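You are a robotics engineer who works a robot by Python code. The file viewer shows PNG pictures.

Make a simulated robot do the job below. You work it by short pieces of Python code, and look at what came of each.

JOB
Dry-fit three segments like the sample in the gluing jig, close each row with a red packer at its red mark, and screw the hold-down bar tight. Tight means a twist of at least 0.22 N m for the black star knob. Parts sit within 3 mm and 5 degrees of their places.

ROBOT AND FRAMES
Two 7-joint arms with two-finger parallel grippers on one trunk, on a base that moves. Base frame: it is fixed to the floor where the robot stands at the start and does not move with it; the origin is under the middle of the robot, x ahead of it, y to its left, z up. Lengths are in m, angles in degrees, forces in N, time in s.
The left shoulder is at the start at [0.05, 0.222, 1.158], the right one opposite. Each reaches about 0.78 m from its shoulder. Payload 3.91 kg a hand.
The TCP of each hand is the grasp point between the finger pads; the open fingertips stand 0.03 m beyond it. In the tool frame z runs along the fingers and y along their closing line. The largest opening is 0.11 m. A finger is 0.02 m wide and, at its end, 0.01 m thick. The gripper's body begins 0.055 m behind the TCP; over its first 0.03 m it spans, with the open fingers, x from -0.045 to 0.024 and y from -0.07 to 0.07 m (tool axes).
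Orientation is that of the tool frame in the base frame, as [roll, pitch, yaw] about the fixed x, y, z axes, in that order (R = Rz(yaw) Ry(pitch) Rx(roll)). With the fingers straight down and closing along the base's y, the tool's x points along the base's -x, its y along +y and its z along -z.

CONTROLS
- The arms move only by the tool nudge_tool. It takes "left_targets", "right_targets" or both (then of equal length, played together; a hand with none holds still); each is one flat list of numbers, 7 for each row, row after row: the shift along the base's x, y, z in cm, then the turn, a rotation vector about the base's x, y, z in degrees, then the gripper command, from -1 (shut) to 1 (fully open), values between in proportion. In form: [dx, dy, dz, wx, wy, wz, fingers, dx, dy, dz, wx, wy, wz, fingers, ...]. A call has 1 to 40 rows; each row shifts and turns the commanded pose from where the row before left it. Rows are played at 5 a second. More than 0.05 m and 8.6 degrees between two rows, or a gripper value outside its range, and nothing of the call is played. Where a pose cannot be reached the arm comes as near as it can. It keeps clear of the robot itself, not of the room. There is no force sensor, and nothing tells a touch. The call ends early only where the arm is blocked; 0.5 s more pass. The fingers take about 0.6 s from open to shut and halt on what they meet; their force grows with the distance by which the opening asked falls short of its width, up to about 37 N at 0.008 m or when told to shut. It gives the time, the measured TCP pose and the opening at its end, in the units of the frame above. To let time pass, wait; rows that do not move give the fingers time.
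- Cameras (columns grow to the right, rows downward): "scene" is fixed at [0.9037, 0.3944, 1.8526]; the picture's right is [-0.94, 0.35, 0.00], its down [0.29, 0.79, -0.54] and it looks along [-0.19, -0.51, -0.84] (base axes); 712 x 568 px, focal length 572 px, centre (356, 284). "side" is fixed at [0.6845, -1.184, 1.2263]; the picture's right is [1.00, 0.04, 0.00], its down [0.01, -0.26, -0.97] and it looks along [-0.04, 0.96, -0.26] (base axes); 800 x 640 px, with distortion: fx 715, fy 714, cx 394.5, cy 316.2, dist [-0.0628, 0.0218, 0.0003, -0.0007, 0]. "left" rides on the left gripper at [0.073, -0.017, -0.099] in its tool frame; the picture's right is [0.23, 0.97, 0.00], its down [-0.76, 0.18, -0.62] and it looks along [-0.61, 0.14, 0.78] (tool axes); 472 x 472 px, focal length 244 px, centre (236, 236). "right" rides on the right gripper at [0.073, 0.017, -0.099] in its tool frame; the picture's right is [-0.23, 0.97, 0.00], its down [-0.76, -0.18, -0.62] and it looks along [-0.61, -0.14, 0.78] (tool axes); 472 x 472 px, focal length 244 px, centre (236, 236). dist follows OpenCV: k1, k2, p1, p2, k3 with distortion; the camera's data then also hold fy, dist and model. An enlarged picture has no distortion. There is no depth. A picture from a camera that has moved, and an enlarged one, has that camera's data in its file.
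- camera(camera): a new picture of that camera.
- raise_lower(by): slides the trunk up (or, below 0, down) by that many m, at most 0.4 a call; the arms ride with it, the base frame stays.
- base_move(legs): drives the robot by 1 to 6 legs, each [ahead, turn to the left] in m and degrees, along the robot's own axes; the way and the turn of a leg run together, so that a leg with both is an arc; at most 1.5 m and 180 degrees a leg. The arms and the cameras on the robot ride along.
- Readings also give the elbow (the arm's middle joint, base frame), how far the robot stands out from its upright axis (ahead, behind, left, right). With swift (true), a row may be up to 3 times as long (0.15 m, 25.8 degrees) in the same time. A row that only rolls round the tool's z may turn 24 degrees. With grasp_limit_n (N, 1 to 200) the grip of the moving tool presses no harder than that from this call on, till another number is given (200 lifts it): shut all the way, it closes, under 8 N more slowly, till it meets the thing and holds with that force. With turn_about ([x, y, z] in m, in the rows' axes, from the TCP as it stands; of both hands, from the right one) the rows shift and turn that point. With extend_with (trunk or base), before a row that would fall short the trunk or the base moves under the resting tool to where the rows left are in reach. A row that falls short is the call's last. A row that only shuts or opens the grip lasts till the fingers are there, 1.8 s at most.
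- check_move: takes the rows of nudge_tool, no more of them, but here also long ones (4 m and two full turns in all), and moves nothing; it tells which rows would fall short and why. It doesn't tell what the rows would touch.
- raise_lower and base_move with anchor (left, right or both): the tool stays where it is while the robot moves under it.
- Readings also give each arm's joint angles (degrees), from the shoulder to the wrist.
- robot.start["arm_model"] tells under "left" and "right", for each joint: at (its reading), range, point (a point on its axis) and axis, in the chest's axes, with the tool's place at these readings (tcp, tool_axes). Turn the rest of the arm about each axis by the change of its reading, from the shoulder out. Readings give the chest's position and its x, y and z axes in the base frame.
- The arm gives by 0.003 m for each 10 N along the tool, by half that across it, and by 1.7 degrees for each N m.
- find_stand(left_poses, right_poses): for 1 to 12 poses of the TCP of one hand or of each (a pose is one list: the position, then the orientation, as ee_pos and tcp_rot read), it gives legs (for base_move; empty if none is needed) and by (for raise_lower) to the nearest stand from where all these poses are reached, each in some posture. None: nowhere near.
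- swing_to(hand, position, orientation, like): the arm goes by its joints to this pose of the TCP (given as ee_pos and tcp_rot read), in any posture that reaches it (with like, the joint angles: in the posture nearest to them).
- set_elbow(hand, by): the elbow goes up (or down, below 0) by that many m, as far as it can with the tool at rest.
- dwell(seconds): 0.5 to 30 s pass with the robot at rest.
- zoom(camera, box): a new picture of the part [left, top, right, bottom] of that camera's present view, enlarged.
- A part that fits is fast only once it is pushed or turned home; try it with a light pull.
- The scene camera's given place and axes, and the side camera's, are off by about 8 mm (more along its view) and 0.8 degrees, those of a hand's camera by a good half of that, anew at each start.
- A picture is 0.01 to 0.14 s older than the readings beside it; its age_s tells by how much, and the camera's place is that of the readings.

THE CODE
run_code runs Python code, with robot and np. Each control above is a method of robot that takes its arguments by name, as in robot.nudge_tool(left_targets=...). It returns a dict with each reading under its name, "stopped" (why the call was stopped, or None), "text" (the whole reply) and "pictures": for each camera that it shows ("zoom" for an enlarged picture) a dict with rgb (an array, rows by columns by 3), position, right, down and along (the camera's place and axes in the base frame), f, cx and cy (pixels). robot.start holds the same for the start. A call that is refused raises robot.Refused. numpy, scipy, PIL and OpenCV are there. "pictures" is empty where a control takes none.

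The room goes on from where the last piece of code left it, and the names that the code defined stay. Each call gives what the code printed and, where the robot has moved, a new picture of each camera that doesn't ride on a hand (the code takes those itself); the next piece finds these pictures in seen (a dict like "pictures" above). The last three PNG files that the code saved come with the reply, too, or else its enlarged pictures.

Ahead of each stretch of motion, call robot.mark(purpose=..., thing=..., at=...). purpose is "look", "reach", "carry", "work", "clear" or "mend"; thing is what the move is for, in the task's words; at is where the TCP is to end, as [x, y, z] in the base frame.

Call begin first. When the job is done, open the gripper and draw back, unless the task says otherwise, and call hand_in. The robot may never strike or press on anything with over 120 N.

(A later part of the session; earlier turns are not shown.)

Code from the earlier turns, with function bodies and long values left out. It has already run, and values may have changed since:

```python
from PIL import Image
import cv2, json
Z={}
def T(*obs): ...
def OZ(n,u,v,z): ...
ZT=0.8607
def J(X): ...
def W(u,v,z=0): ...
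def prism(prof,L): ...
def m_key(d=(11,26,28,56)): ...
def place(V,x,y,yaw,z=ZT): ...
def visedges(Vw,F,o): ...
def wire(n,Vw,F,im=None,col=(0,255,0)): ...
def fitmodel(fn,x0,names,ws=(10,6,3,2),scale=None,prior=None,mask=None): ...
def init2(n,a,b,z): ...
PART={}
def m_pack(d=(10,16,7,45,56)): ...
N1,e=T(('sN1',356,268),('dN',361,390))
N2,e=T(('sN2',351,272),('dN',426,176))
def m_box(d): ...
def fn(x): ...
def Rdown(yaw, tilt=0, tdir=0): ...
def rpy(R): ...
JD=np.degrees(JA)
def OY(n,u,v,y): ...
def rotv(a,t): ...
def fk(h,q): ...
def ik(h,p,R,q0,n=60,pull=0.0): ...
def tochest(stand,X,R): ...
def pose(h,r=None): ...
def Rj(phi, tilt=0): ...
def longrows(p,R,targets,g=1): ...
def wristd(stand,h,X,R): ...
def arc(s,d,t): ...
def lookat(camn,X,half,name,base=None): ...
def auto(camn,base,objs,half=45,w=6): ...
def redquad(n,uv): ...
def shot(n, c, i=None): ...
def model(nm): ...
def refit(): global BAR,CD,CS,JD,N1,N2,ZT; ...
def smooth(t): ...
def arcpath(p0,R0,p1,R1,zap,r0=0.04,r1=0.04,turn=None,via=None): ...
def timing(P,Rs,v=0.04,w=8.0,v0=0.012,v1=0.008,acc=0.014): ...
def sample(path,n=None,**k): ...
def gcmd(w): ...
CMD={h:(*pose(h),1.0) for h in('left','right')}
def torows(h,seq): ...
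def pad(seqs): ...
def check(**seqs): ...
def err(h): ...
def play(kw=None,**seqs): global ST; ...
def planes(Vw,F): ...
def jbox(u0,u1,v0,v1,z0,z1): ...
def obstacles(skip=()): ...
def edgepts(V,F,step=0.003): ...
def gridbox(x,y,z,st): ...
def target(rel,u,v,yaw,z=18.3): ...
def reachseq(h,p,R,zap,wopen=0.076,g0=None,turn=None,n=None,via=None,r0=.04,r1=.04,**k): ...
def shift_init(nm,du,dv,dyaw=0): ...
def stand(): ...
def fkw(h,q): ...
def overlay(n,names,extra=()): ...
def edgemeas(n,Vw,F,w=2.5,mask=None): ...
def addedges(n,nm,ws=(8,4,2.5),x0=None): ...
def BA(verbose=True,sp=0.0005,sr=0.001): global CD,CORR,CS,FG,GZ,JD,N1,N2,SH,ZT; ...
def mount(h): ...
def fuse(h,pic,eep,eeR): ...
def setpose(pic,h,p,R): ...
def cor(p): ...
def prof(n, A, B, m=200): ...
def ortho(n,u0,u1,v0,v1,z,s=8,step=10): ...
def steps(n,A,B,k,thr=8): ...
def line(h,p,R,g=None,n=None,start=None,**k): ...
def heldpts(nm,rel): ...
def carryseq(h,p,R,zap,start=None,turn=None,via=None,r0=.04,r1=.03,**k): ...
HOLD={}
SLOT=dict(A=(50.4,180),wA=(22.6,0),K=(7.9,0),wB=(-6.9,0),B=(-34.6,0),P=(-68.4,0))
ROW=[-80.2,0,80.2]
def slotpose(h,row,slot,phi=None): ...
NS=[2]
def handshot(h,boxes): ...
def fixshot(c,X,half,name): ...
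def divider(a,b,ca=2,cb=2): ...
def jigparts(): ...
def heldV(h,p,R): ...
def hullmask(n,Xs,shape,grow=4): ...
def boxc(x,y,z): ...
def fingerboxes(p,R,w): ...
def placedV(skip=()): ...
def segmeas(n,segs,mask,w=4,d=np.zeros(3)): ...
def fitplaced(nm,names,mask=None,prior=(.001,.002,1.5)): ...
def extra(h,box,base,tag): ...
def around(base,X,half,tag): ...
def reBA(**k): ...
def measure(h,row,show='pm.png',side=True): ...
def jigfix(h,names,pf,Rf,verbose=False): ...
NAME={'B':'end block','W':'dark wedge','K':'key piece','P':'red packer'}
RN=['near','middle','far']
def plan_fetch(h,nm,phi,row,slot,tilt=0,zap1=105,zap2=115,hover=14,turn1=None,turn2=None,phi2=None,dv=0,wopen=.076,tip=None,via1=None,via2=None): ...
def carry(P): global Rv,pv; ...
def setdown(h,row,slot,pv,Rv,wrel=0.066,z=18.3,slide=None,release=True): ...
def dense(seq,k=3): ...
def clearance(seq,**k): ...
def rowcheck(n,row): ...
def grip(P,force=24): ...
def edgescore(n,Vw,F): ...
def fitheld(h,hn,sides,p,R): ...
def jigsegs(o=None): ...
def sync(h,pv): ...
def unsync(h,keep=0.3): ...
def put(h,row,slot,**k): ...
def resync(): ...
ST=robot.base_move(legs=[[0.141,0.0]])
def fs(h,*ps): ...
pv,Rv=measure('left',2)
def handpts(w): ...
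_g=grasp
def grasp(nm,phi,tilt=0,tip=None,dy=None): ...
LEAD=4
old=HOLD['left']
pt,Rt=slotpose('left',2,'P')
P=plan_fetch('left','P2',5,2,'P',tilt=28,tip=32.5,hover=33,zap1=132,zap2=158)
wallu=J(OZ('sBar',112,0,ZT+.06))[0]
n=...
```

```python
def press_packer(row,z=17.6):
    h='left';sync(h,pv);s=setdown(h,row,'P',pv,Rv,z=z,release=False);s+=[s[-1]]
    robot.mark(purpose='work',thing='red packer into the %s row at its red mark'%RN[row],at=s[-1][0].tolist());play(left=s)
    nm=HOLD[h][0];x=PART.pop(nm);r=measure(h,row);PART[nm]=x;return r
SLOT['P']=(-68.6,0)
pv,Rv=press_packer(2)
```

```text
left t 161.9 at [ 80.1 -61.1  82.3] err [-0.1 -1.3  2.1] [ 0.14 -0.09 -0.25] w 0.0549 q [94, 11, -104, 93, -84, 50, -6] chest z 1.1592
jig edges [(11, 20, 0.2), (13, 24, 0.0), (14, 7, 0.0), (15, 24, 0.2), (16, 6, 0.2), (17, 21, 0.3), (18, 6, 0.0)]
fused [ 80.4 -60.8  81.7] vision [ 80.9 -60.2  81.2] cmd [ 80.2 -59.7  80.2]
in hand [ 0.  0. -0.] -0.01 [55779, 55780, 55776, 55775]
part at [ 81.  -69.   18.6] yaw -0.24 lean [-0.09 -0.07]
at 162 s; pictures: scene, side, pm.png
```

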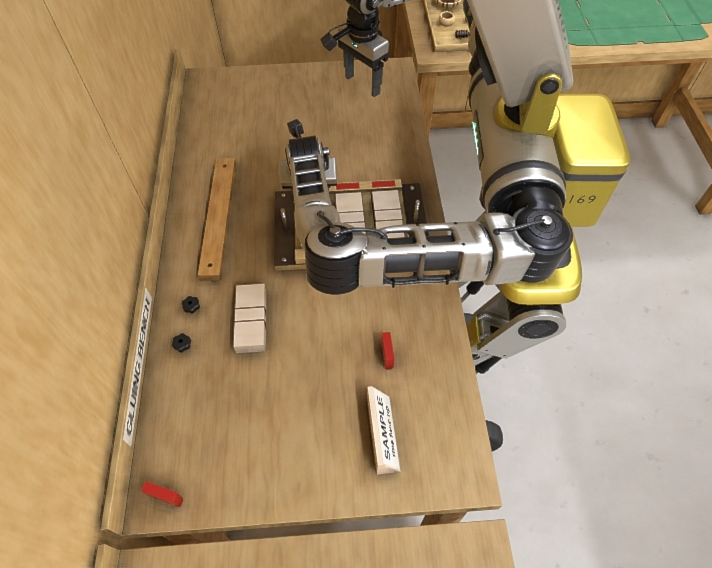

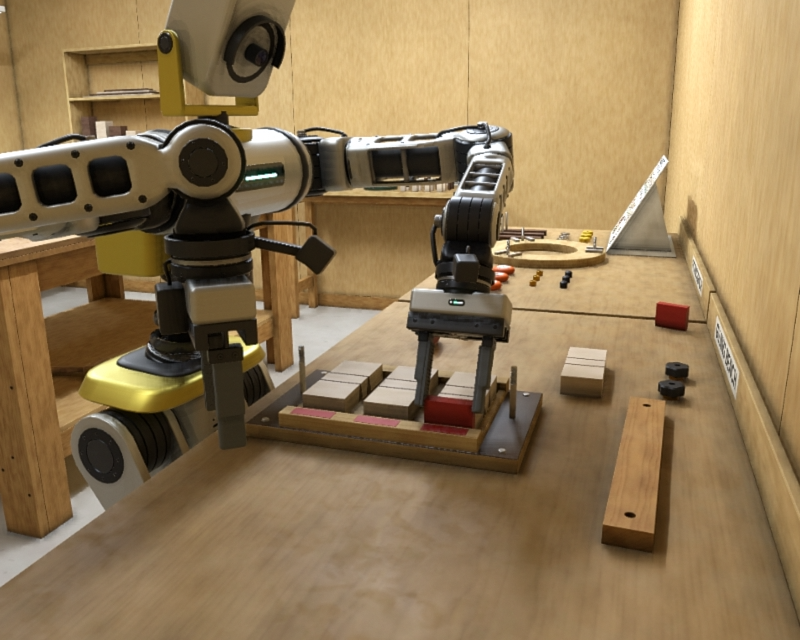

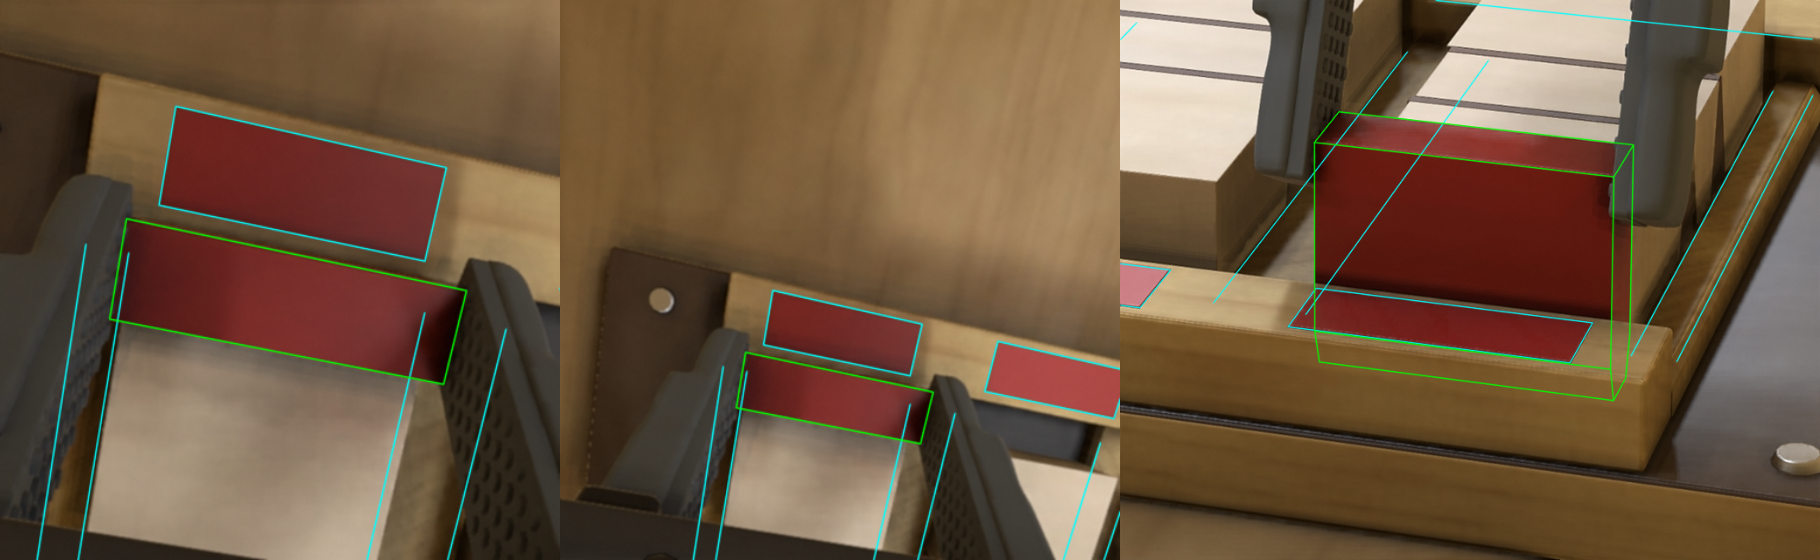

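```python
def letgo(h,w=.066):
    p,R,g=CMD[h];robot.mark(purpose='clear',thing=NAME.get(HOLD[h][0][0],'part'),at=p.tolist());play(**{h:[(p,R,gcmd(w))]});HOLD[h]=None;unsync(h)
letgo('left')
LEAD=4
for t in(38,42):
    p,R,_=grasp('P3',67,t,31.5);print(t,wristd(stand(),'left',p,R)[0])
P=plan_fetch('left','P3',67,1,'P',tilt=41,tip=31.5,hover=33,zap1=150,zap2=155,turn1=157,turn2=-157)
print(check(left=P['s1']));print(clearance(P['s1'][:-1],top=6))
old=HOLD['left'];HOLD['left']=('P3',P['rel']);pt,Rt=slotpose('left',1,'P');HOLD['left']=old
print(clearance([(pt,Rt,-1)]*2,skip=['P3'],w=.056))
```

```text
left t 162.5 at [ 80.2 -61.   82.2] err [ 0.  -1.3  2. ] [ 0.14 -0.09 -0.25] w 0.0659 q [94, 11, -104, 93, -84, 50, -6] chest z 1.1592
38 0.5788255427889002
42 0.573779602027915
P3 27 25 every row is in reach
  [('hand', 'P2', 4.9, '1/76'), ('hand', 'P3', 10.0, '73/76'), ('hand', 'rail', 10.3, '70/76')] 
  [('load', 'B1', 5.3, '73/73'), ('hand', 'P2', 14.2, '73/73'), ('load', 'f-', 15.3, '73/73')]
every row is in reach
[('hand', 'P2', 4.9, '1/76'), ('hand', 'P3', 10.0, '73/76'), ('hand', 'rail', 10.3, '70/76'), ('hand', 'B1', 21.9, '1/76'), ('hand', 'B6', 21.9, '1/76'), ('hand', 'f-', 31.9, '1/76')]
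[('hand', 'B1', 2.6, '1/4'), ('hand', 'P2', 9.4, '1/4'), ('hand', 'f-', 9.9, '1/4'), ('hand', 'B2', 14.2, '1/4')]
at 163 s; pictures: scene, side
```

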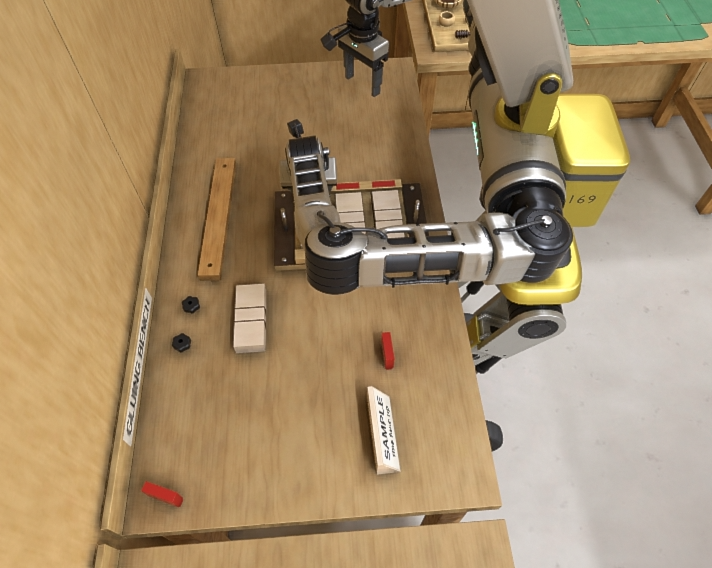

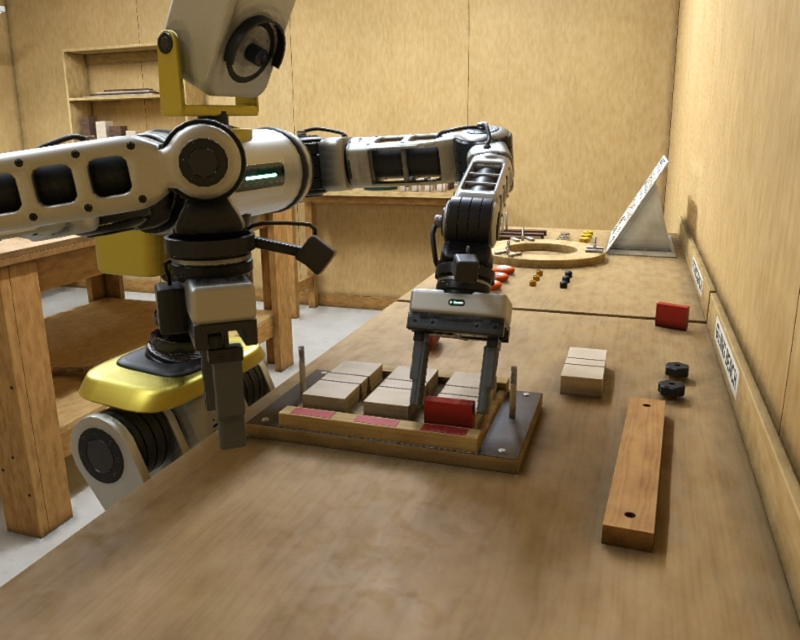

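```python
P=plan_fetch('left','P3',67,1,'P',tilt=41,tip=32,hover=33,zap1=150,zap2=155,turn1=157,turn2=-157,wopen=.072)
grip(P)
n=fixshot('scene',W(40,-5,30),55,'sc');Image.fromarray(Z[n]['rgb']).save('p2.png');rowcheck(n,2)
print(check(left=P['s2']))
carry(P)
```

```text
P3 27 25 every row is in reach
  [('hand', 'P2', 4.9, '1/76'), ('hand', 'P3', 8.0, '72/76'), ('hand', 'rail', 12.1, '70/76')] 
  [('load', 'B1', 5.3, '73/73'), ('hand', 'P2', 14.2, '73/73'), ('load', 'f-', 15.3, '73/73')]
left t 169.4 at [338.6 533.7  53.7] err [-0.4  1.8 -0.9] [ 0.06  0.14 -0.07] w 0.0551 q [86, 32, -115, 31, -111, 64, 86] chest z 1.1602
row 2 v edges [[(-60.4, 26), (-8.5, -41), (-5.5, 39), (20.5, -40), (23.8, 39)], [(-60.4, 25), (-8.5, -41), (-5.1, 39), (20.8, -40), (23.8, 41)]]
   u edges [[(49.4, -36), (52.3, 109), (108.8, -91), (115.5, 22)], [(49.6, -42), (52.7, 112), (109.0, -91)], [(49.4, -30), (51.6, 106), (107.9, -102), (114.6, 21)]]
every row is in reach
left t 174.8 at [ -1.1 -53.3 105.8] err [-1.1 -0.4 -0.1] [-0.1   0.   -0.19] w 0.0551 q [104, 17, -114, 117, -102, 27, 22] chest z 1.1599
jig edges [(0, 3, -1.8), (1, 3, -0.3), (7, 24, 0.0), (8, 7, 0.5), (9, 9, -0.0), (11, 23, 0.0), (15, 23, 0.0), (16, 4, -0.0)]
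fused [ -1.2 -53.2 105.6] vision [ -0.7 -51.9 105.1] cmd [ -0.  -52.9 105.9]
in hand [-1.2  0.2 -2.9] -0.2 [64328, 64377, 64362, 49981]
part at [ -0.8 -65.   51.9] yaw -0.17 lean [-0.05 -0.02]
at 175 s; pictures: scene, side, p2.png, pm.png
```

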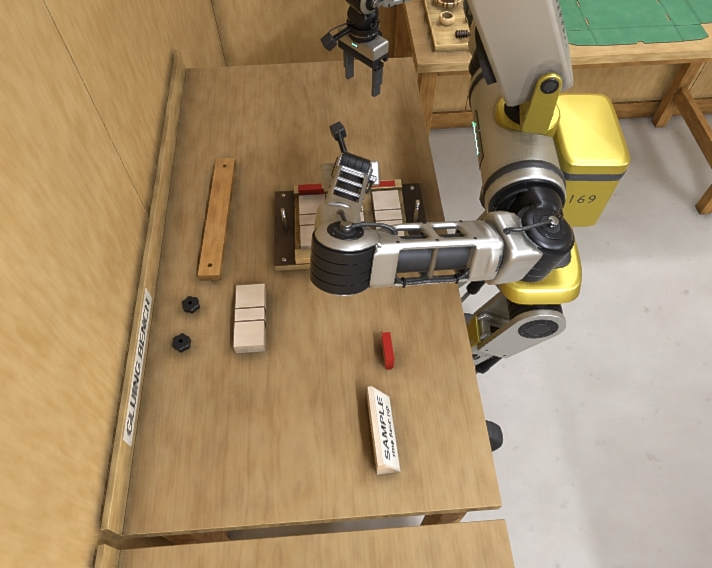

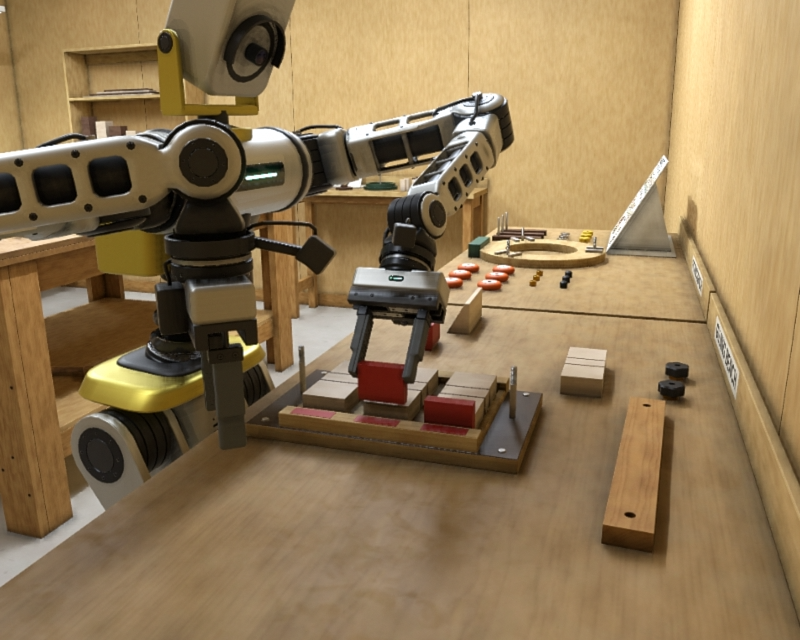

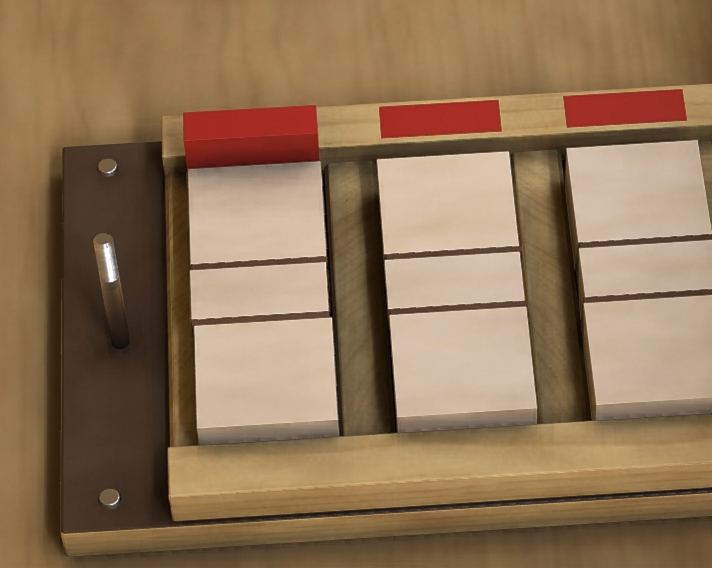

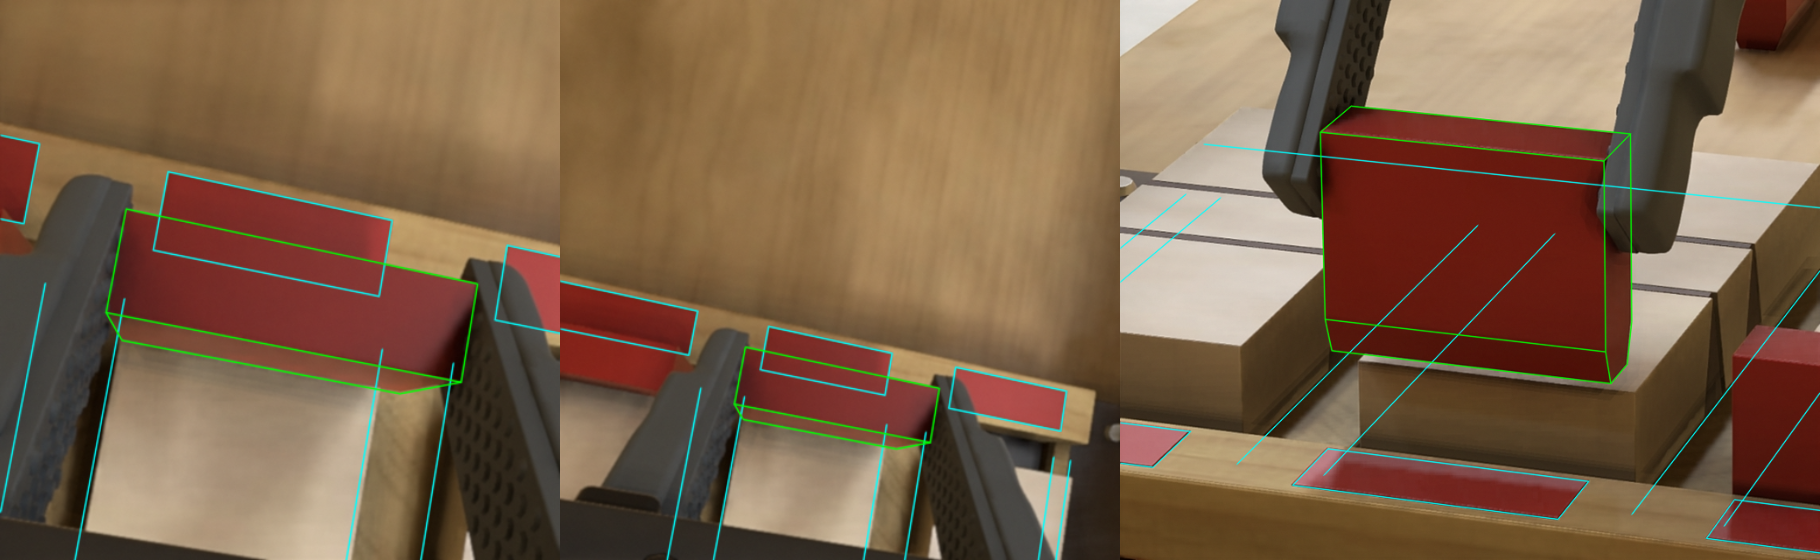

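```python
def press_packer(row,z=17.6):
    h='left';sync(h,pv);s=setdown(h,row,'P',pv,Rv,z=z,release=False)
    pm=s[0][0].copy();pm[2]=pv[2]-.004;s=[(pm,s[0][1],-1)]+s+[s[-1]]
    print(clearance([s[-1]]*2,skip=[HOLD[h][0]],w=.056))
    robot.mark(purpose='work',thing='red packer into the %s row at its red mark'%RN[row],at=s[-1][0].tolist());play(left=s)
    nm=HOLD[h][0];x=PART.pop(nm);r=measure(h,row);PART[nm]=x;return r
SLOT['P']=(-68.4,0)
pv,Rv=press_packer(1)
```

```text
[('hand', 'B1', 2.3, '1/4'), ('hand', 'P2', 8.0, '1/4'), ('hand', 'f-', 8.2, '1/4'), ('hand', 'B6', 14.0, '1/4')]
left t 176.0 at [ -0.8 -55.1  72.3] err [-1.   0.2  1.6] [ 0.2  -0.   -0.19] w 0.0551 q [99, 16, -116, 115, -110, 26, 26] chest z 1.1598
jig edges [(7, 23, 0.2), (9, 24, 0.3), (10, 6, 0.2), (11, 23, -0.0), (12, 5, 0.3), (14, 5, -0.0), (15, 16, -0.0), (16, 6, 0.0)]
fused [ -1.6 -55.4  72.7] vision [ -0.3 -55.   71.6] cmd [  0.2 -55.3  70.8]
in hand [ 1.5 -0.5  1.1] 2.47 [57548, 50207, 57625, 56803]
part at [  0.1 -69.8  18.5] yaw -0.14 lean [-0.09  2.34]
at 176 s; pictures: scene, side, pm.png
```

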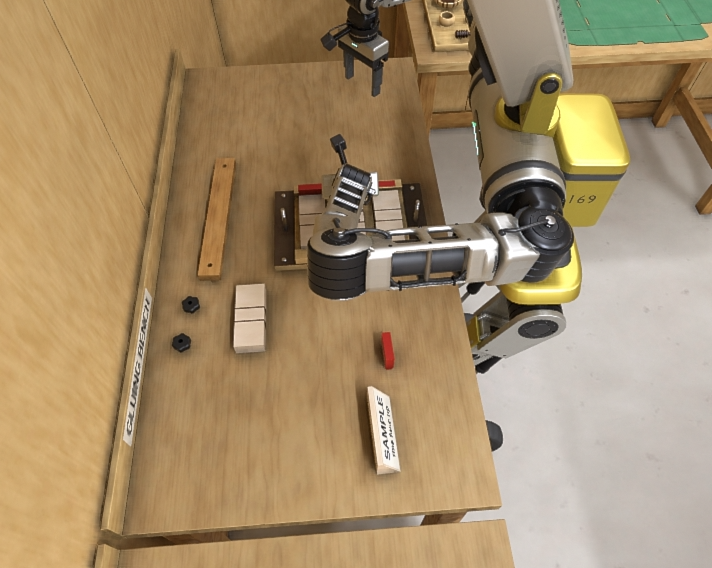

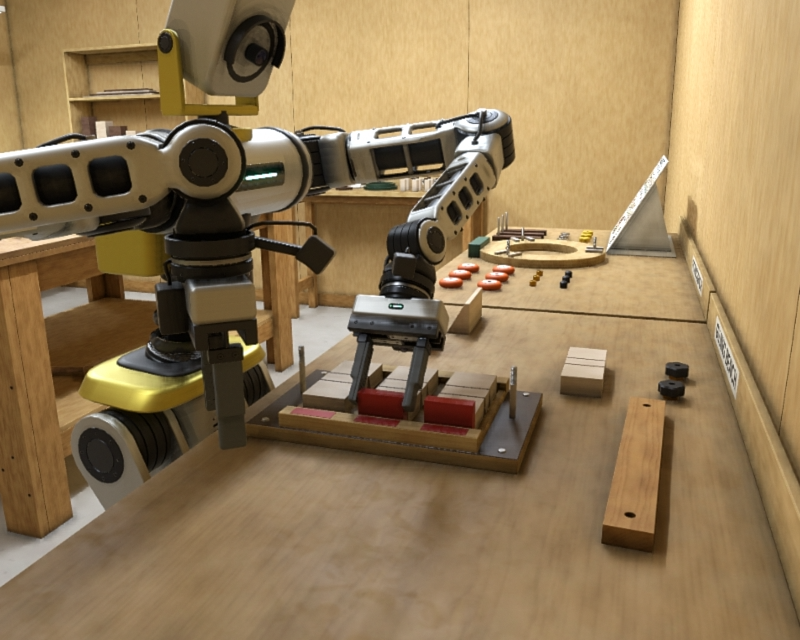

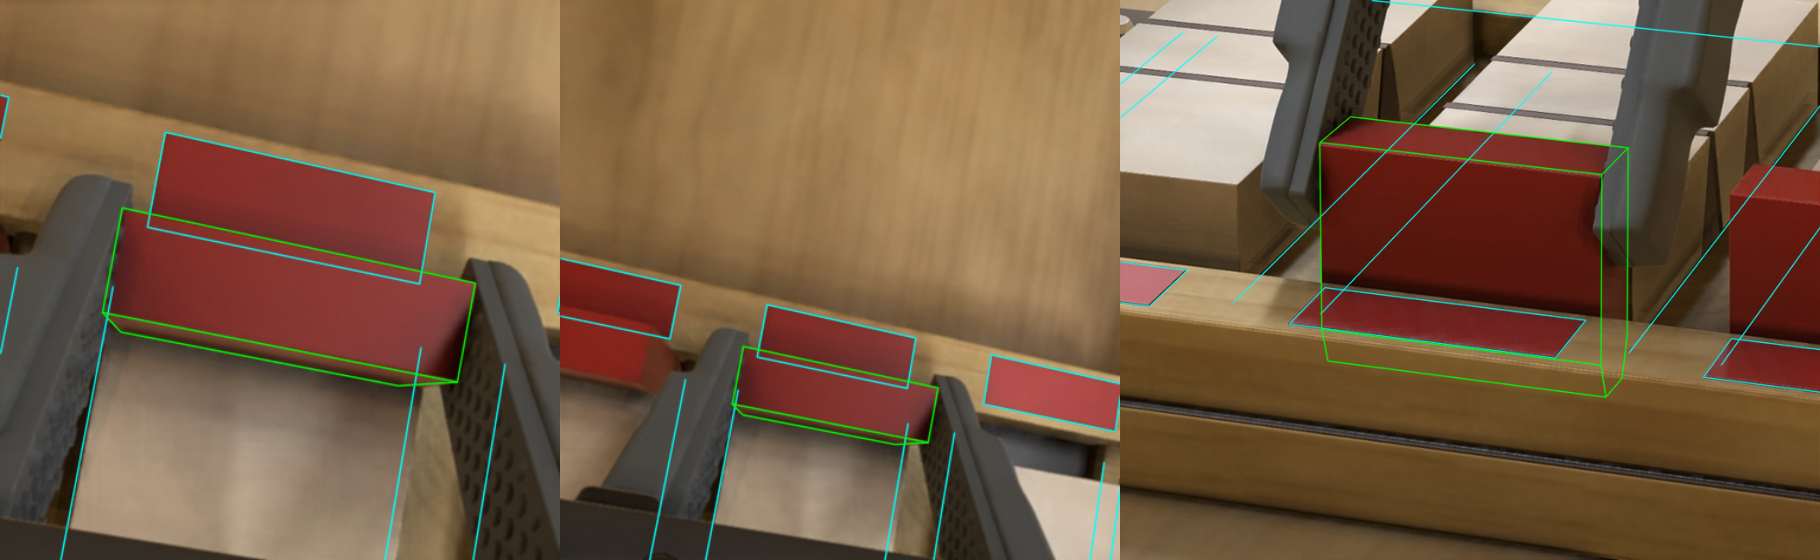

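```python
letgo('left')
LEAD=2
P=plan_fetch('left','P1',182,0,'P',tilt=17,tip=32.5,hover=33,zap1=128,zap2=150,turn1=-88,turn2=88,via1=[W(5,150,128)],via2=[W(-30,100,150)])
print(check(left=P['s1']))
old=HOLD['left'];HOLD['left']=('P1',P['rel']);pt,Rt=slotpose('left',0,'P');HOLD['left']=old
print(clearance([(pt,Rt,-1)]*2,skip=['P1'],w=.056))
```

```text
left t 176.6 at [ -1.  -55.2  72.3] err [-1.2  0.2  1.6] [ 0.2  -0.   -0.19] w 0.0661 q [99, 16, -116, 115, -110, 26, 26] chest z 1.1598
P1 17 16 every row is in reach
  [('hand', 'P3', 4.4, '1/46'), ('hand', 'P2', 8.6, '1/46'), ('hand', 'P1', 10.0, '42/46')] 
  [('load', 'B2', 5.3, '46/46'), ('load', 'f-', 15.3, '46/46'), ('hand', 'P3', 17.9, '46/46')]
every row is in reach
[('hand', 'B2', 1.9, '1/4'), ('hand', 'P3', 13.0, '1/4'), ('hand', 'f-', 13.0, '1/4'), ('hand', 'B1', 14.2, '1/4')]
at 177 s; pictures: scene, side
```

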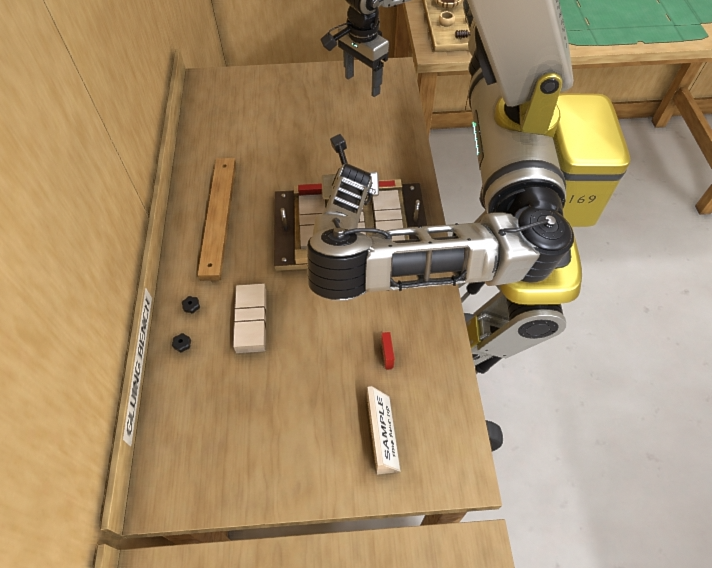

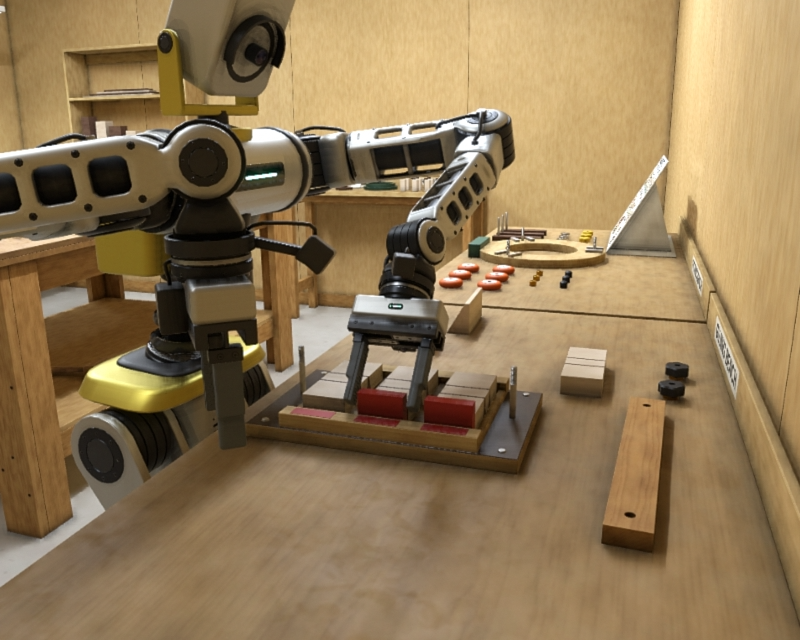

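```python
LEAD=2.5
P=plan_fetch('left','P1',182,0,'P',tilt=17,tip=33.5,hover=33,zap1=128,zap2=150,turn1=-88,turn2=88,via1=[W(5,150,128)],via2=[W(-30,100,150)])
grip(P)
n=fixshot('scene',W(20,-15,30),55,'sc');Image.fromarray(Z[n]['rgb']).save('p2.png')
print(check(left=P['s2']))
carry(P)
```

```text
P1 17 16 every row is in reach
  [('hand', 'P3', 4.4, '1/46'), ('hand', 'P2', 8.6, '1/46'), ('hand', 'P1', 10.0, '42/46')] 
  [('load', 'B2', 5.3, '46/46'), ('load', 'f-', 15.3, '46/46'), ('hand', 'P3', 18.9, '46/46')]
left t 181.7 at [-41.6 316.6  61.4] err [ 0.1  0.5 -0.7] [-0.19 -0.11  0.15] w 0.0547 q [97, 74, -111, 131, -83, 85, -117] chest z 1.1605
every row is in reach
left t 185.3 at [-81.4 -61.9 112.7] err [-1.2  0.2 -0.7] [ 0.2  -0.1   0.04] w 0.0547 q [116, -2, -109, 116, -82, 47, 30] chest z 1.1598
jig edges [(0, 19, -0.3), (7, 24, 0.3), (8, 7, 0.2), (9, 24, 0.0), (10, 7, -0.2), (11, 21, -0.2), (12, 7, -0.3), (13, 10, 0.0)]
fused [-81.1 -62.2 113. ] vision [-81.1 -62.3 112.7] cmd [-80.2 -62.1 113.5]
in hand [ 1.  -0.1 -1.9] -0.08 [64976, 64979, 64992, 64986]
part at [-80.8 -68.8  52.6] yaw 179.94 lean [-0.14 -0.29]
at 185 s; pictures: scene, side, p2.png, pm.png
```

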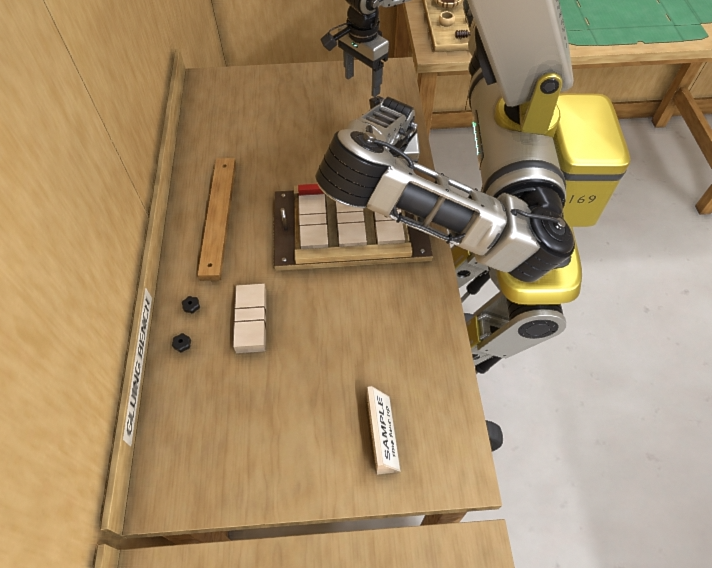

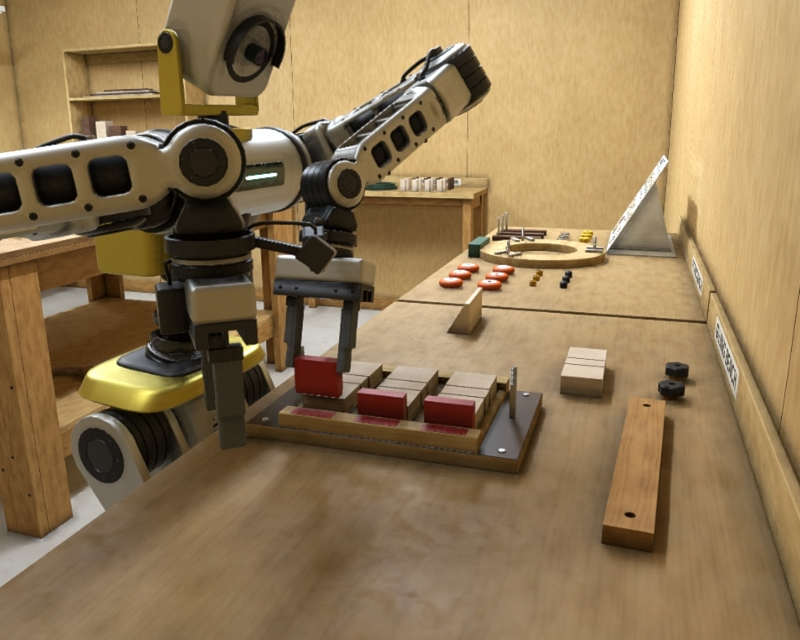

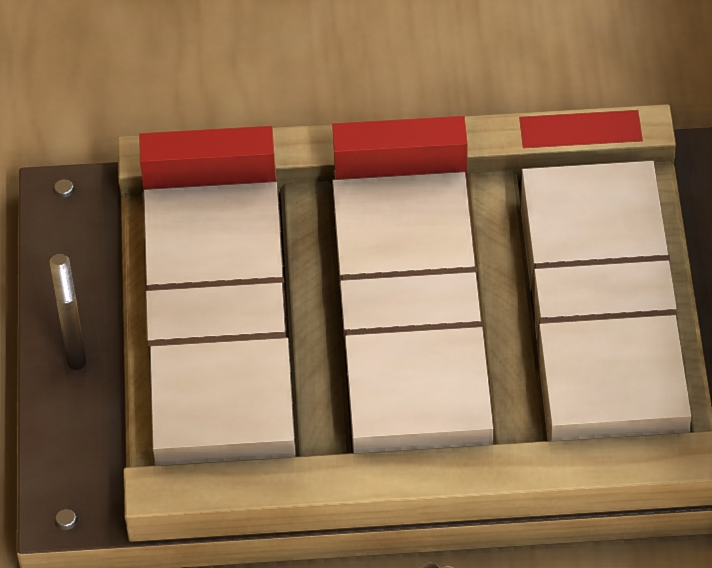

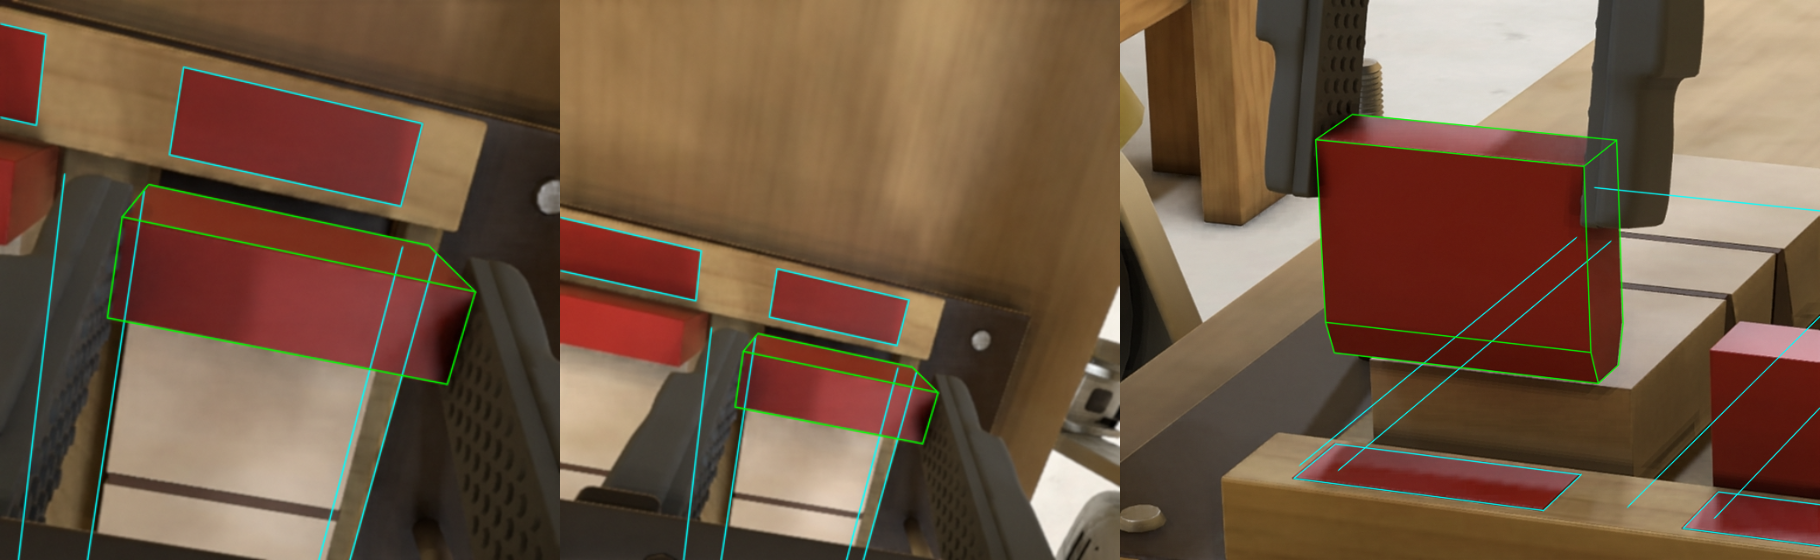

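```python
SLOT['P']=(-68.4,0)
pv,Rv=press_packer(0,z=18.2)
```

```text
[('hand', 'B2', 1.1, '1/4'), ('hand', 'P3', 11.7, '1/4'), ('hand', 'f-', 12.3, '1/4'), ('hand', 'B1', 14.3, '1/4')]
left t 186.5 at [-80.9 -62.3  79. ] err [-0.6 -0.7  0.8] [0.18 0.   0.11] w 0.0547 q [113, -4, -114, 115, -88, 43, 33] chest z 1.1598
jig edges [(0, 11, -0.5), (7, 24, 0.2), (8, 7, 0.5), (9, 24, 0.0), (10, 7, -0.0), (11, 14, -0.0), (12, 7, -0.2), (13, 15, 0.0)]
fused [-80.8 -62.1  79.1] vision [-80.8 -61.3  78.9] cmd [-80.3 -61.6  78.2]
in hand [ 0.6  0.  -0.4] 0.77 [59219, 47167, 47168, 59227]
part at [-80.6 -68.4  19.3] yaw 179.99 lean [-0.07  0.69]
at 186 s; pictures: scene, side, pm.png
```

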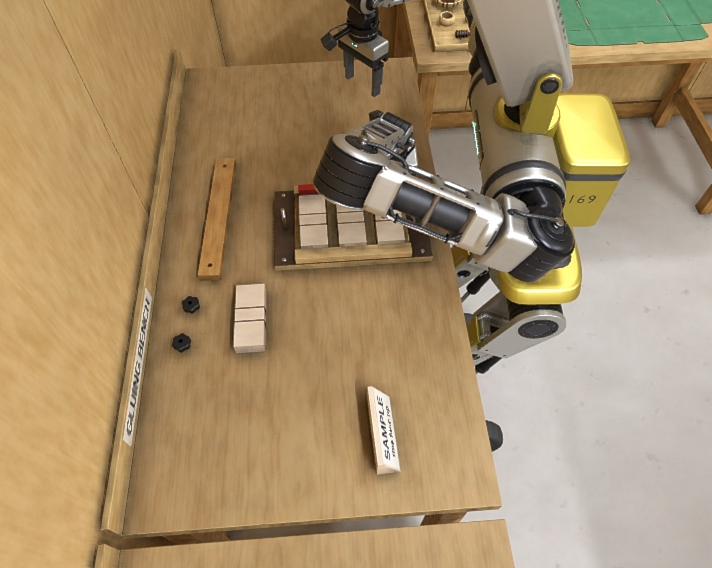

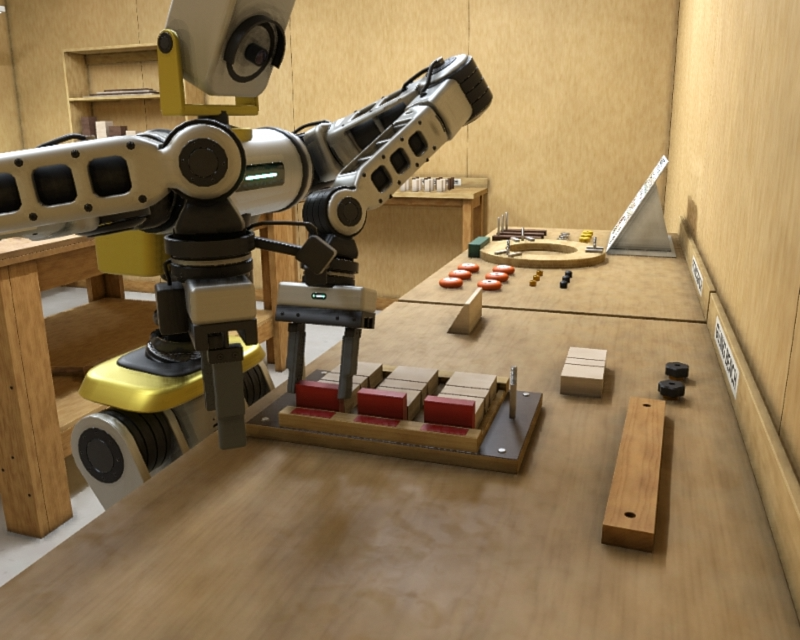

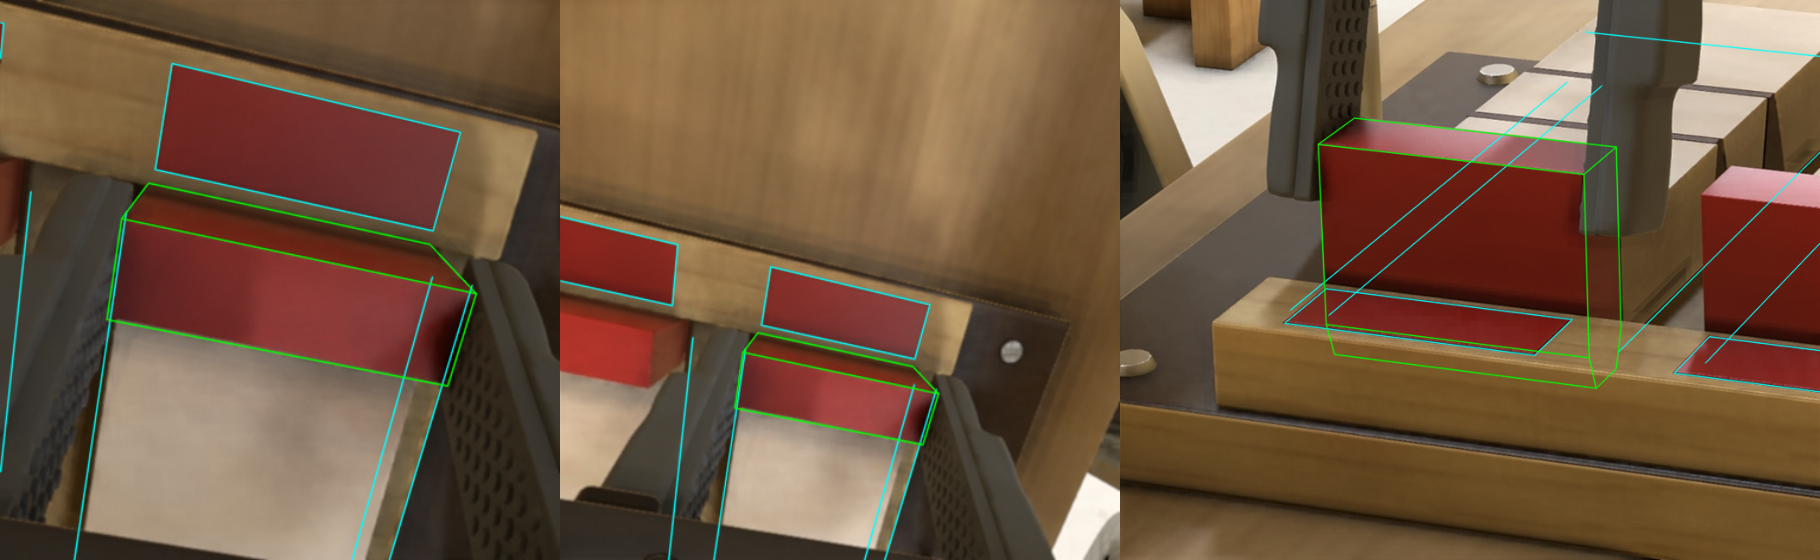

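```python
letgo('left')
def fn(x): V,F=m_box(x[3:]);return place(V,*x[:3],ZT),F
c=W(289,-48.5);BAR=fitmodel(fn,[c[0],c[1],86.8+JD,330,44,20],['sBar','dBar'],scale=[.001,.001,1,1,1,1])[0];print(J([*BAR[:2],ZT]),BAR[2]-JD,BAR[3:])
H1,e=T(('sBar',374,65),('b4',610,302));H2,e=T(('sBar',315,467),('z3',717,584));print(J(H1),J(H2),np.linalg.norm(H1-H2),J(N1),J(N2))
TURN=8.0;b0=np.array([*ST['robot x, y, heading'][:2],0]);Rt_=rotv([0,0,1],np.radians(-TURN))
def preturn(p,R): return b0+Rt_@(p-b0),Rt_@R
pB=np.array([BAR[0],BAR[1],ZT+.036]);RB=Rj(BAR[2]-JD)
sr=reachseq('right',*preturn(pB+[0,0,.075],RB),135,wopen=.074,r0=.02,r1=.0)
sl=reachseq('left',*preturn(W(215,370,130),Rj(-15,20)),135,wopen=.056,r0=.035,r1=.0,via=[W(0,100,135)])
sr=[CMD['right']]*4+sr
print(len(sl),len(sr),check(left=sl,right=sr));print(clearance(sl),clearance(sr))
print([int(1000*np.linalg.norm(a[0]-b[0])) for a,b in zip(*pad(dict(l=sl,r=sr)).values())])
```

```text
left t 187.0 at [-80.5 -61.7  79.6] err [-0.1 -0.1  1.4] [0.18 0.   0.11] w 0.0659 q [113, -4, -114, 115, -88, 43, 33] chest z 1.1597
[290.3 -48.6   0. ] 86.79375121079325 [330.82    44.0016  19.7945]
[ 282.2 -188.6   19.8] [298.1  91.5  19.9] 0.2805226551357063 [331.5 180.2  21. ] [342.3 264.3  21. ]
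16 17 every row is in reach
[('hand', 'P1', 4.5, '1/46'), ('hand', 'P3', 8.7, '1/46'), ('hand', 'B2', 19.5, '1/46'), ('hand', 'B1', 19.5, '1/46')] [('hand', 'bar', 61.2, '49/49'), ('hand', 'plate', 63.0, '49/49'), ('hand', 'P2', 65.3, '37/49'), ('hand', 'f-', 70.7, '39/49')]
[265, 272, 304, 339, 364, 380, 390, 398, 405, 411, 416, 421, 423, 424, 423, 425, 425]
at 187 s; pictures: scene, side
```

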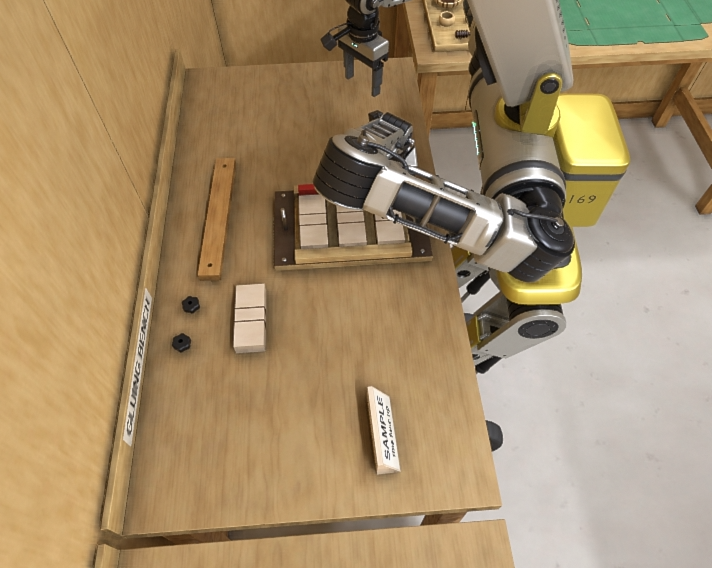

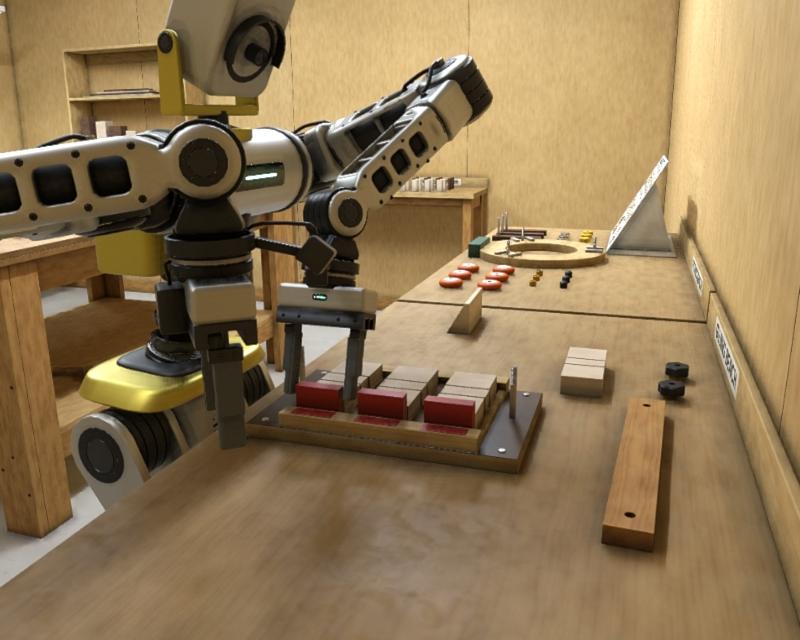

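```python
robot.mark(purpose='reach',thing='hold-down bar',at=pB.tolist())
play(left=sl,right=sr)
ST=robot.base_move(legs=[[0.0,TURN]]);print(ST['stopped'],ST['t'],stand())
resync()
print(wristd(stand(),'right',pB,RB)[0],ST['right_joint angles'],ST['left_joint angles'])
n=fixshot('scene',W(0,0,30),60,'sc');Image.fromarray(Z[n]['rgb']).save('p2.png')
for r in range(3): rowcheck(n,r)
nr='Rh%d'%NS[0];V,F=m_box(BAR[3:6]);Image.fromarray(cv2.resize(overlay(nr,[],[(place(V,*BAR[:3],ZT),F)]),(700,700))).save('p3.png')
```

```text
left t 190.8 at [248.8 291.4 129.5] err [-2.1  0.2 -0.5] [-0.09  0.04 -0.03] w 0.0561 q [114, 47, -125, 88, -78, 55, 18] chest z 1.1595
right t 190.8 at [ 266.3 -132.9  112.1] err [-0.9  0.9  1.1] [-0.02 -0.1  -0.29] w 0.0738 q [92, 12, -96, 40, -84, 88, -56] chest z 1.1595
None 192.1 (np.float64(-328.0), np.float64(72.5), np.float64(3.206099212765526), 1.1595)
left [212.1 371.1 129.5]
right [289.4 -46.7 112.2]
0.5694919761154527 [92.2, 12.6, -96.2, 40.0, -84.3, 88.0, -56.6] [114.1, 46.7, -124.9, 87.7, -78.5, 55.3, 18.1]
row 0 v edges [[(-7.7, -38), (-4.3, 38), (21.6, -38), (24.6, 38)], [(-59.6, 25), (-7.7, -39), (-4.3, 40), (21.6, -39), (24.6, 39)]]
   u edges [[(-108.4, 50), (-52.1, -87), (-49.8, -20)], [(-108.4, 46), (-52.1, -87)], [(-114.9, -17), (-107.9, 54), (-51.8, -79), (-49.4, -25)]]
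row 1 v edges [[(-59.6, 27), (-7.7, -41), (-4.7, 40), (21.2, -39), (24.6, 39)], [(-59.6, 25), (-7.7, -39), (-4.3, 39), (21.6, -39), (24.6, 41)]]
   u edges [[(-29.3, -21), (-27.5, 82), (28.8, -106)], [(-29.3, -22), (-27.7, 86), (28.6, -105)], [(-28.1, 84), (28.2, -109), (35.3, 18)]]
row 2 v edges [[(-60.7, 26), (-8.5, -39), (-5.5, 37), (20.5, -37), (23.8, 37)], [(-60.4, 26), (-8.5, -38), (-5.1, 38), (20.8, -38), (23.8, 38)]]
   u edges [[(49.4, -28), (52.3, 104), (108.8, -90)], [(49.6, -35), (52.7, 102), (109.0, -83)], [(49.4, -32), (51.6, 97), (107.9, -91), (114.6, 21)]]
at 192 s; pictures: scene, side, p2.png, p3.png
```

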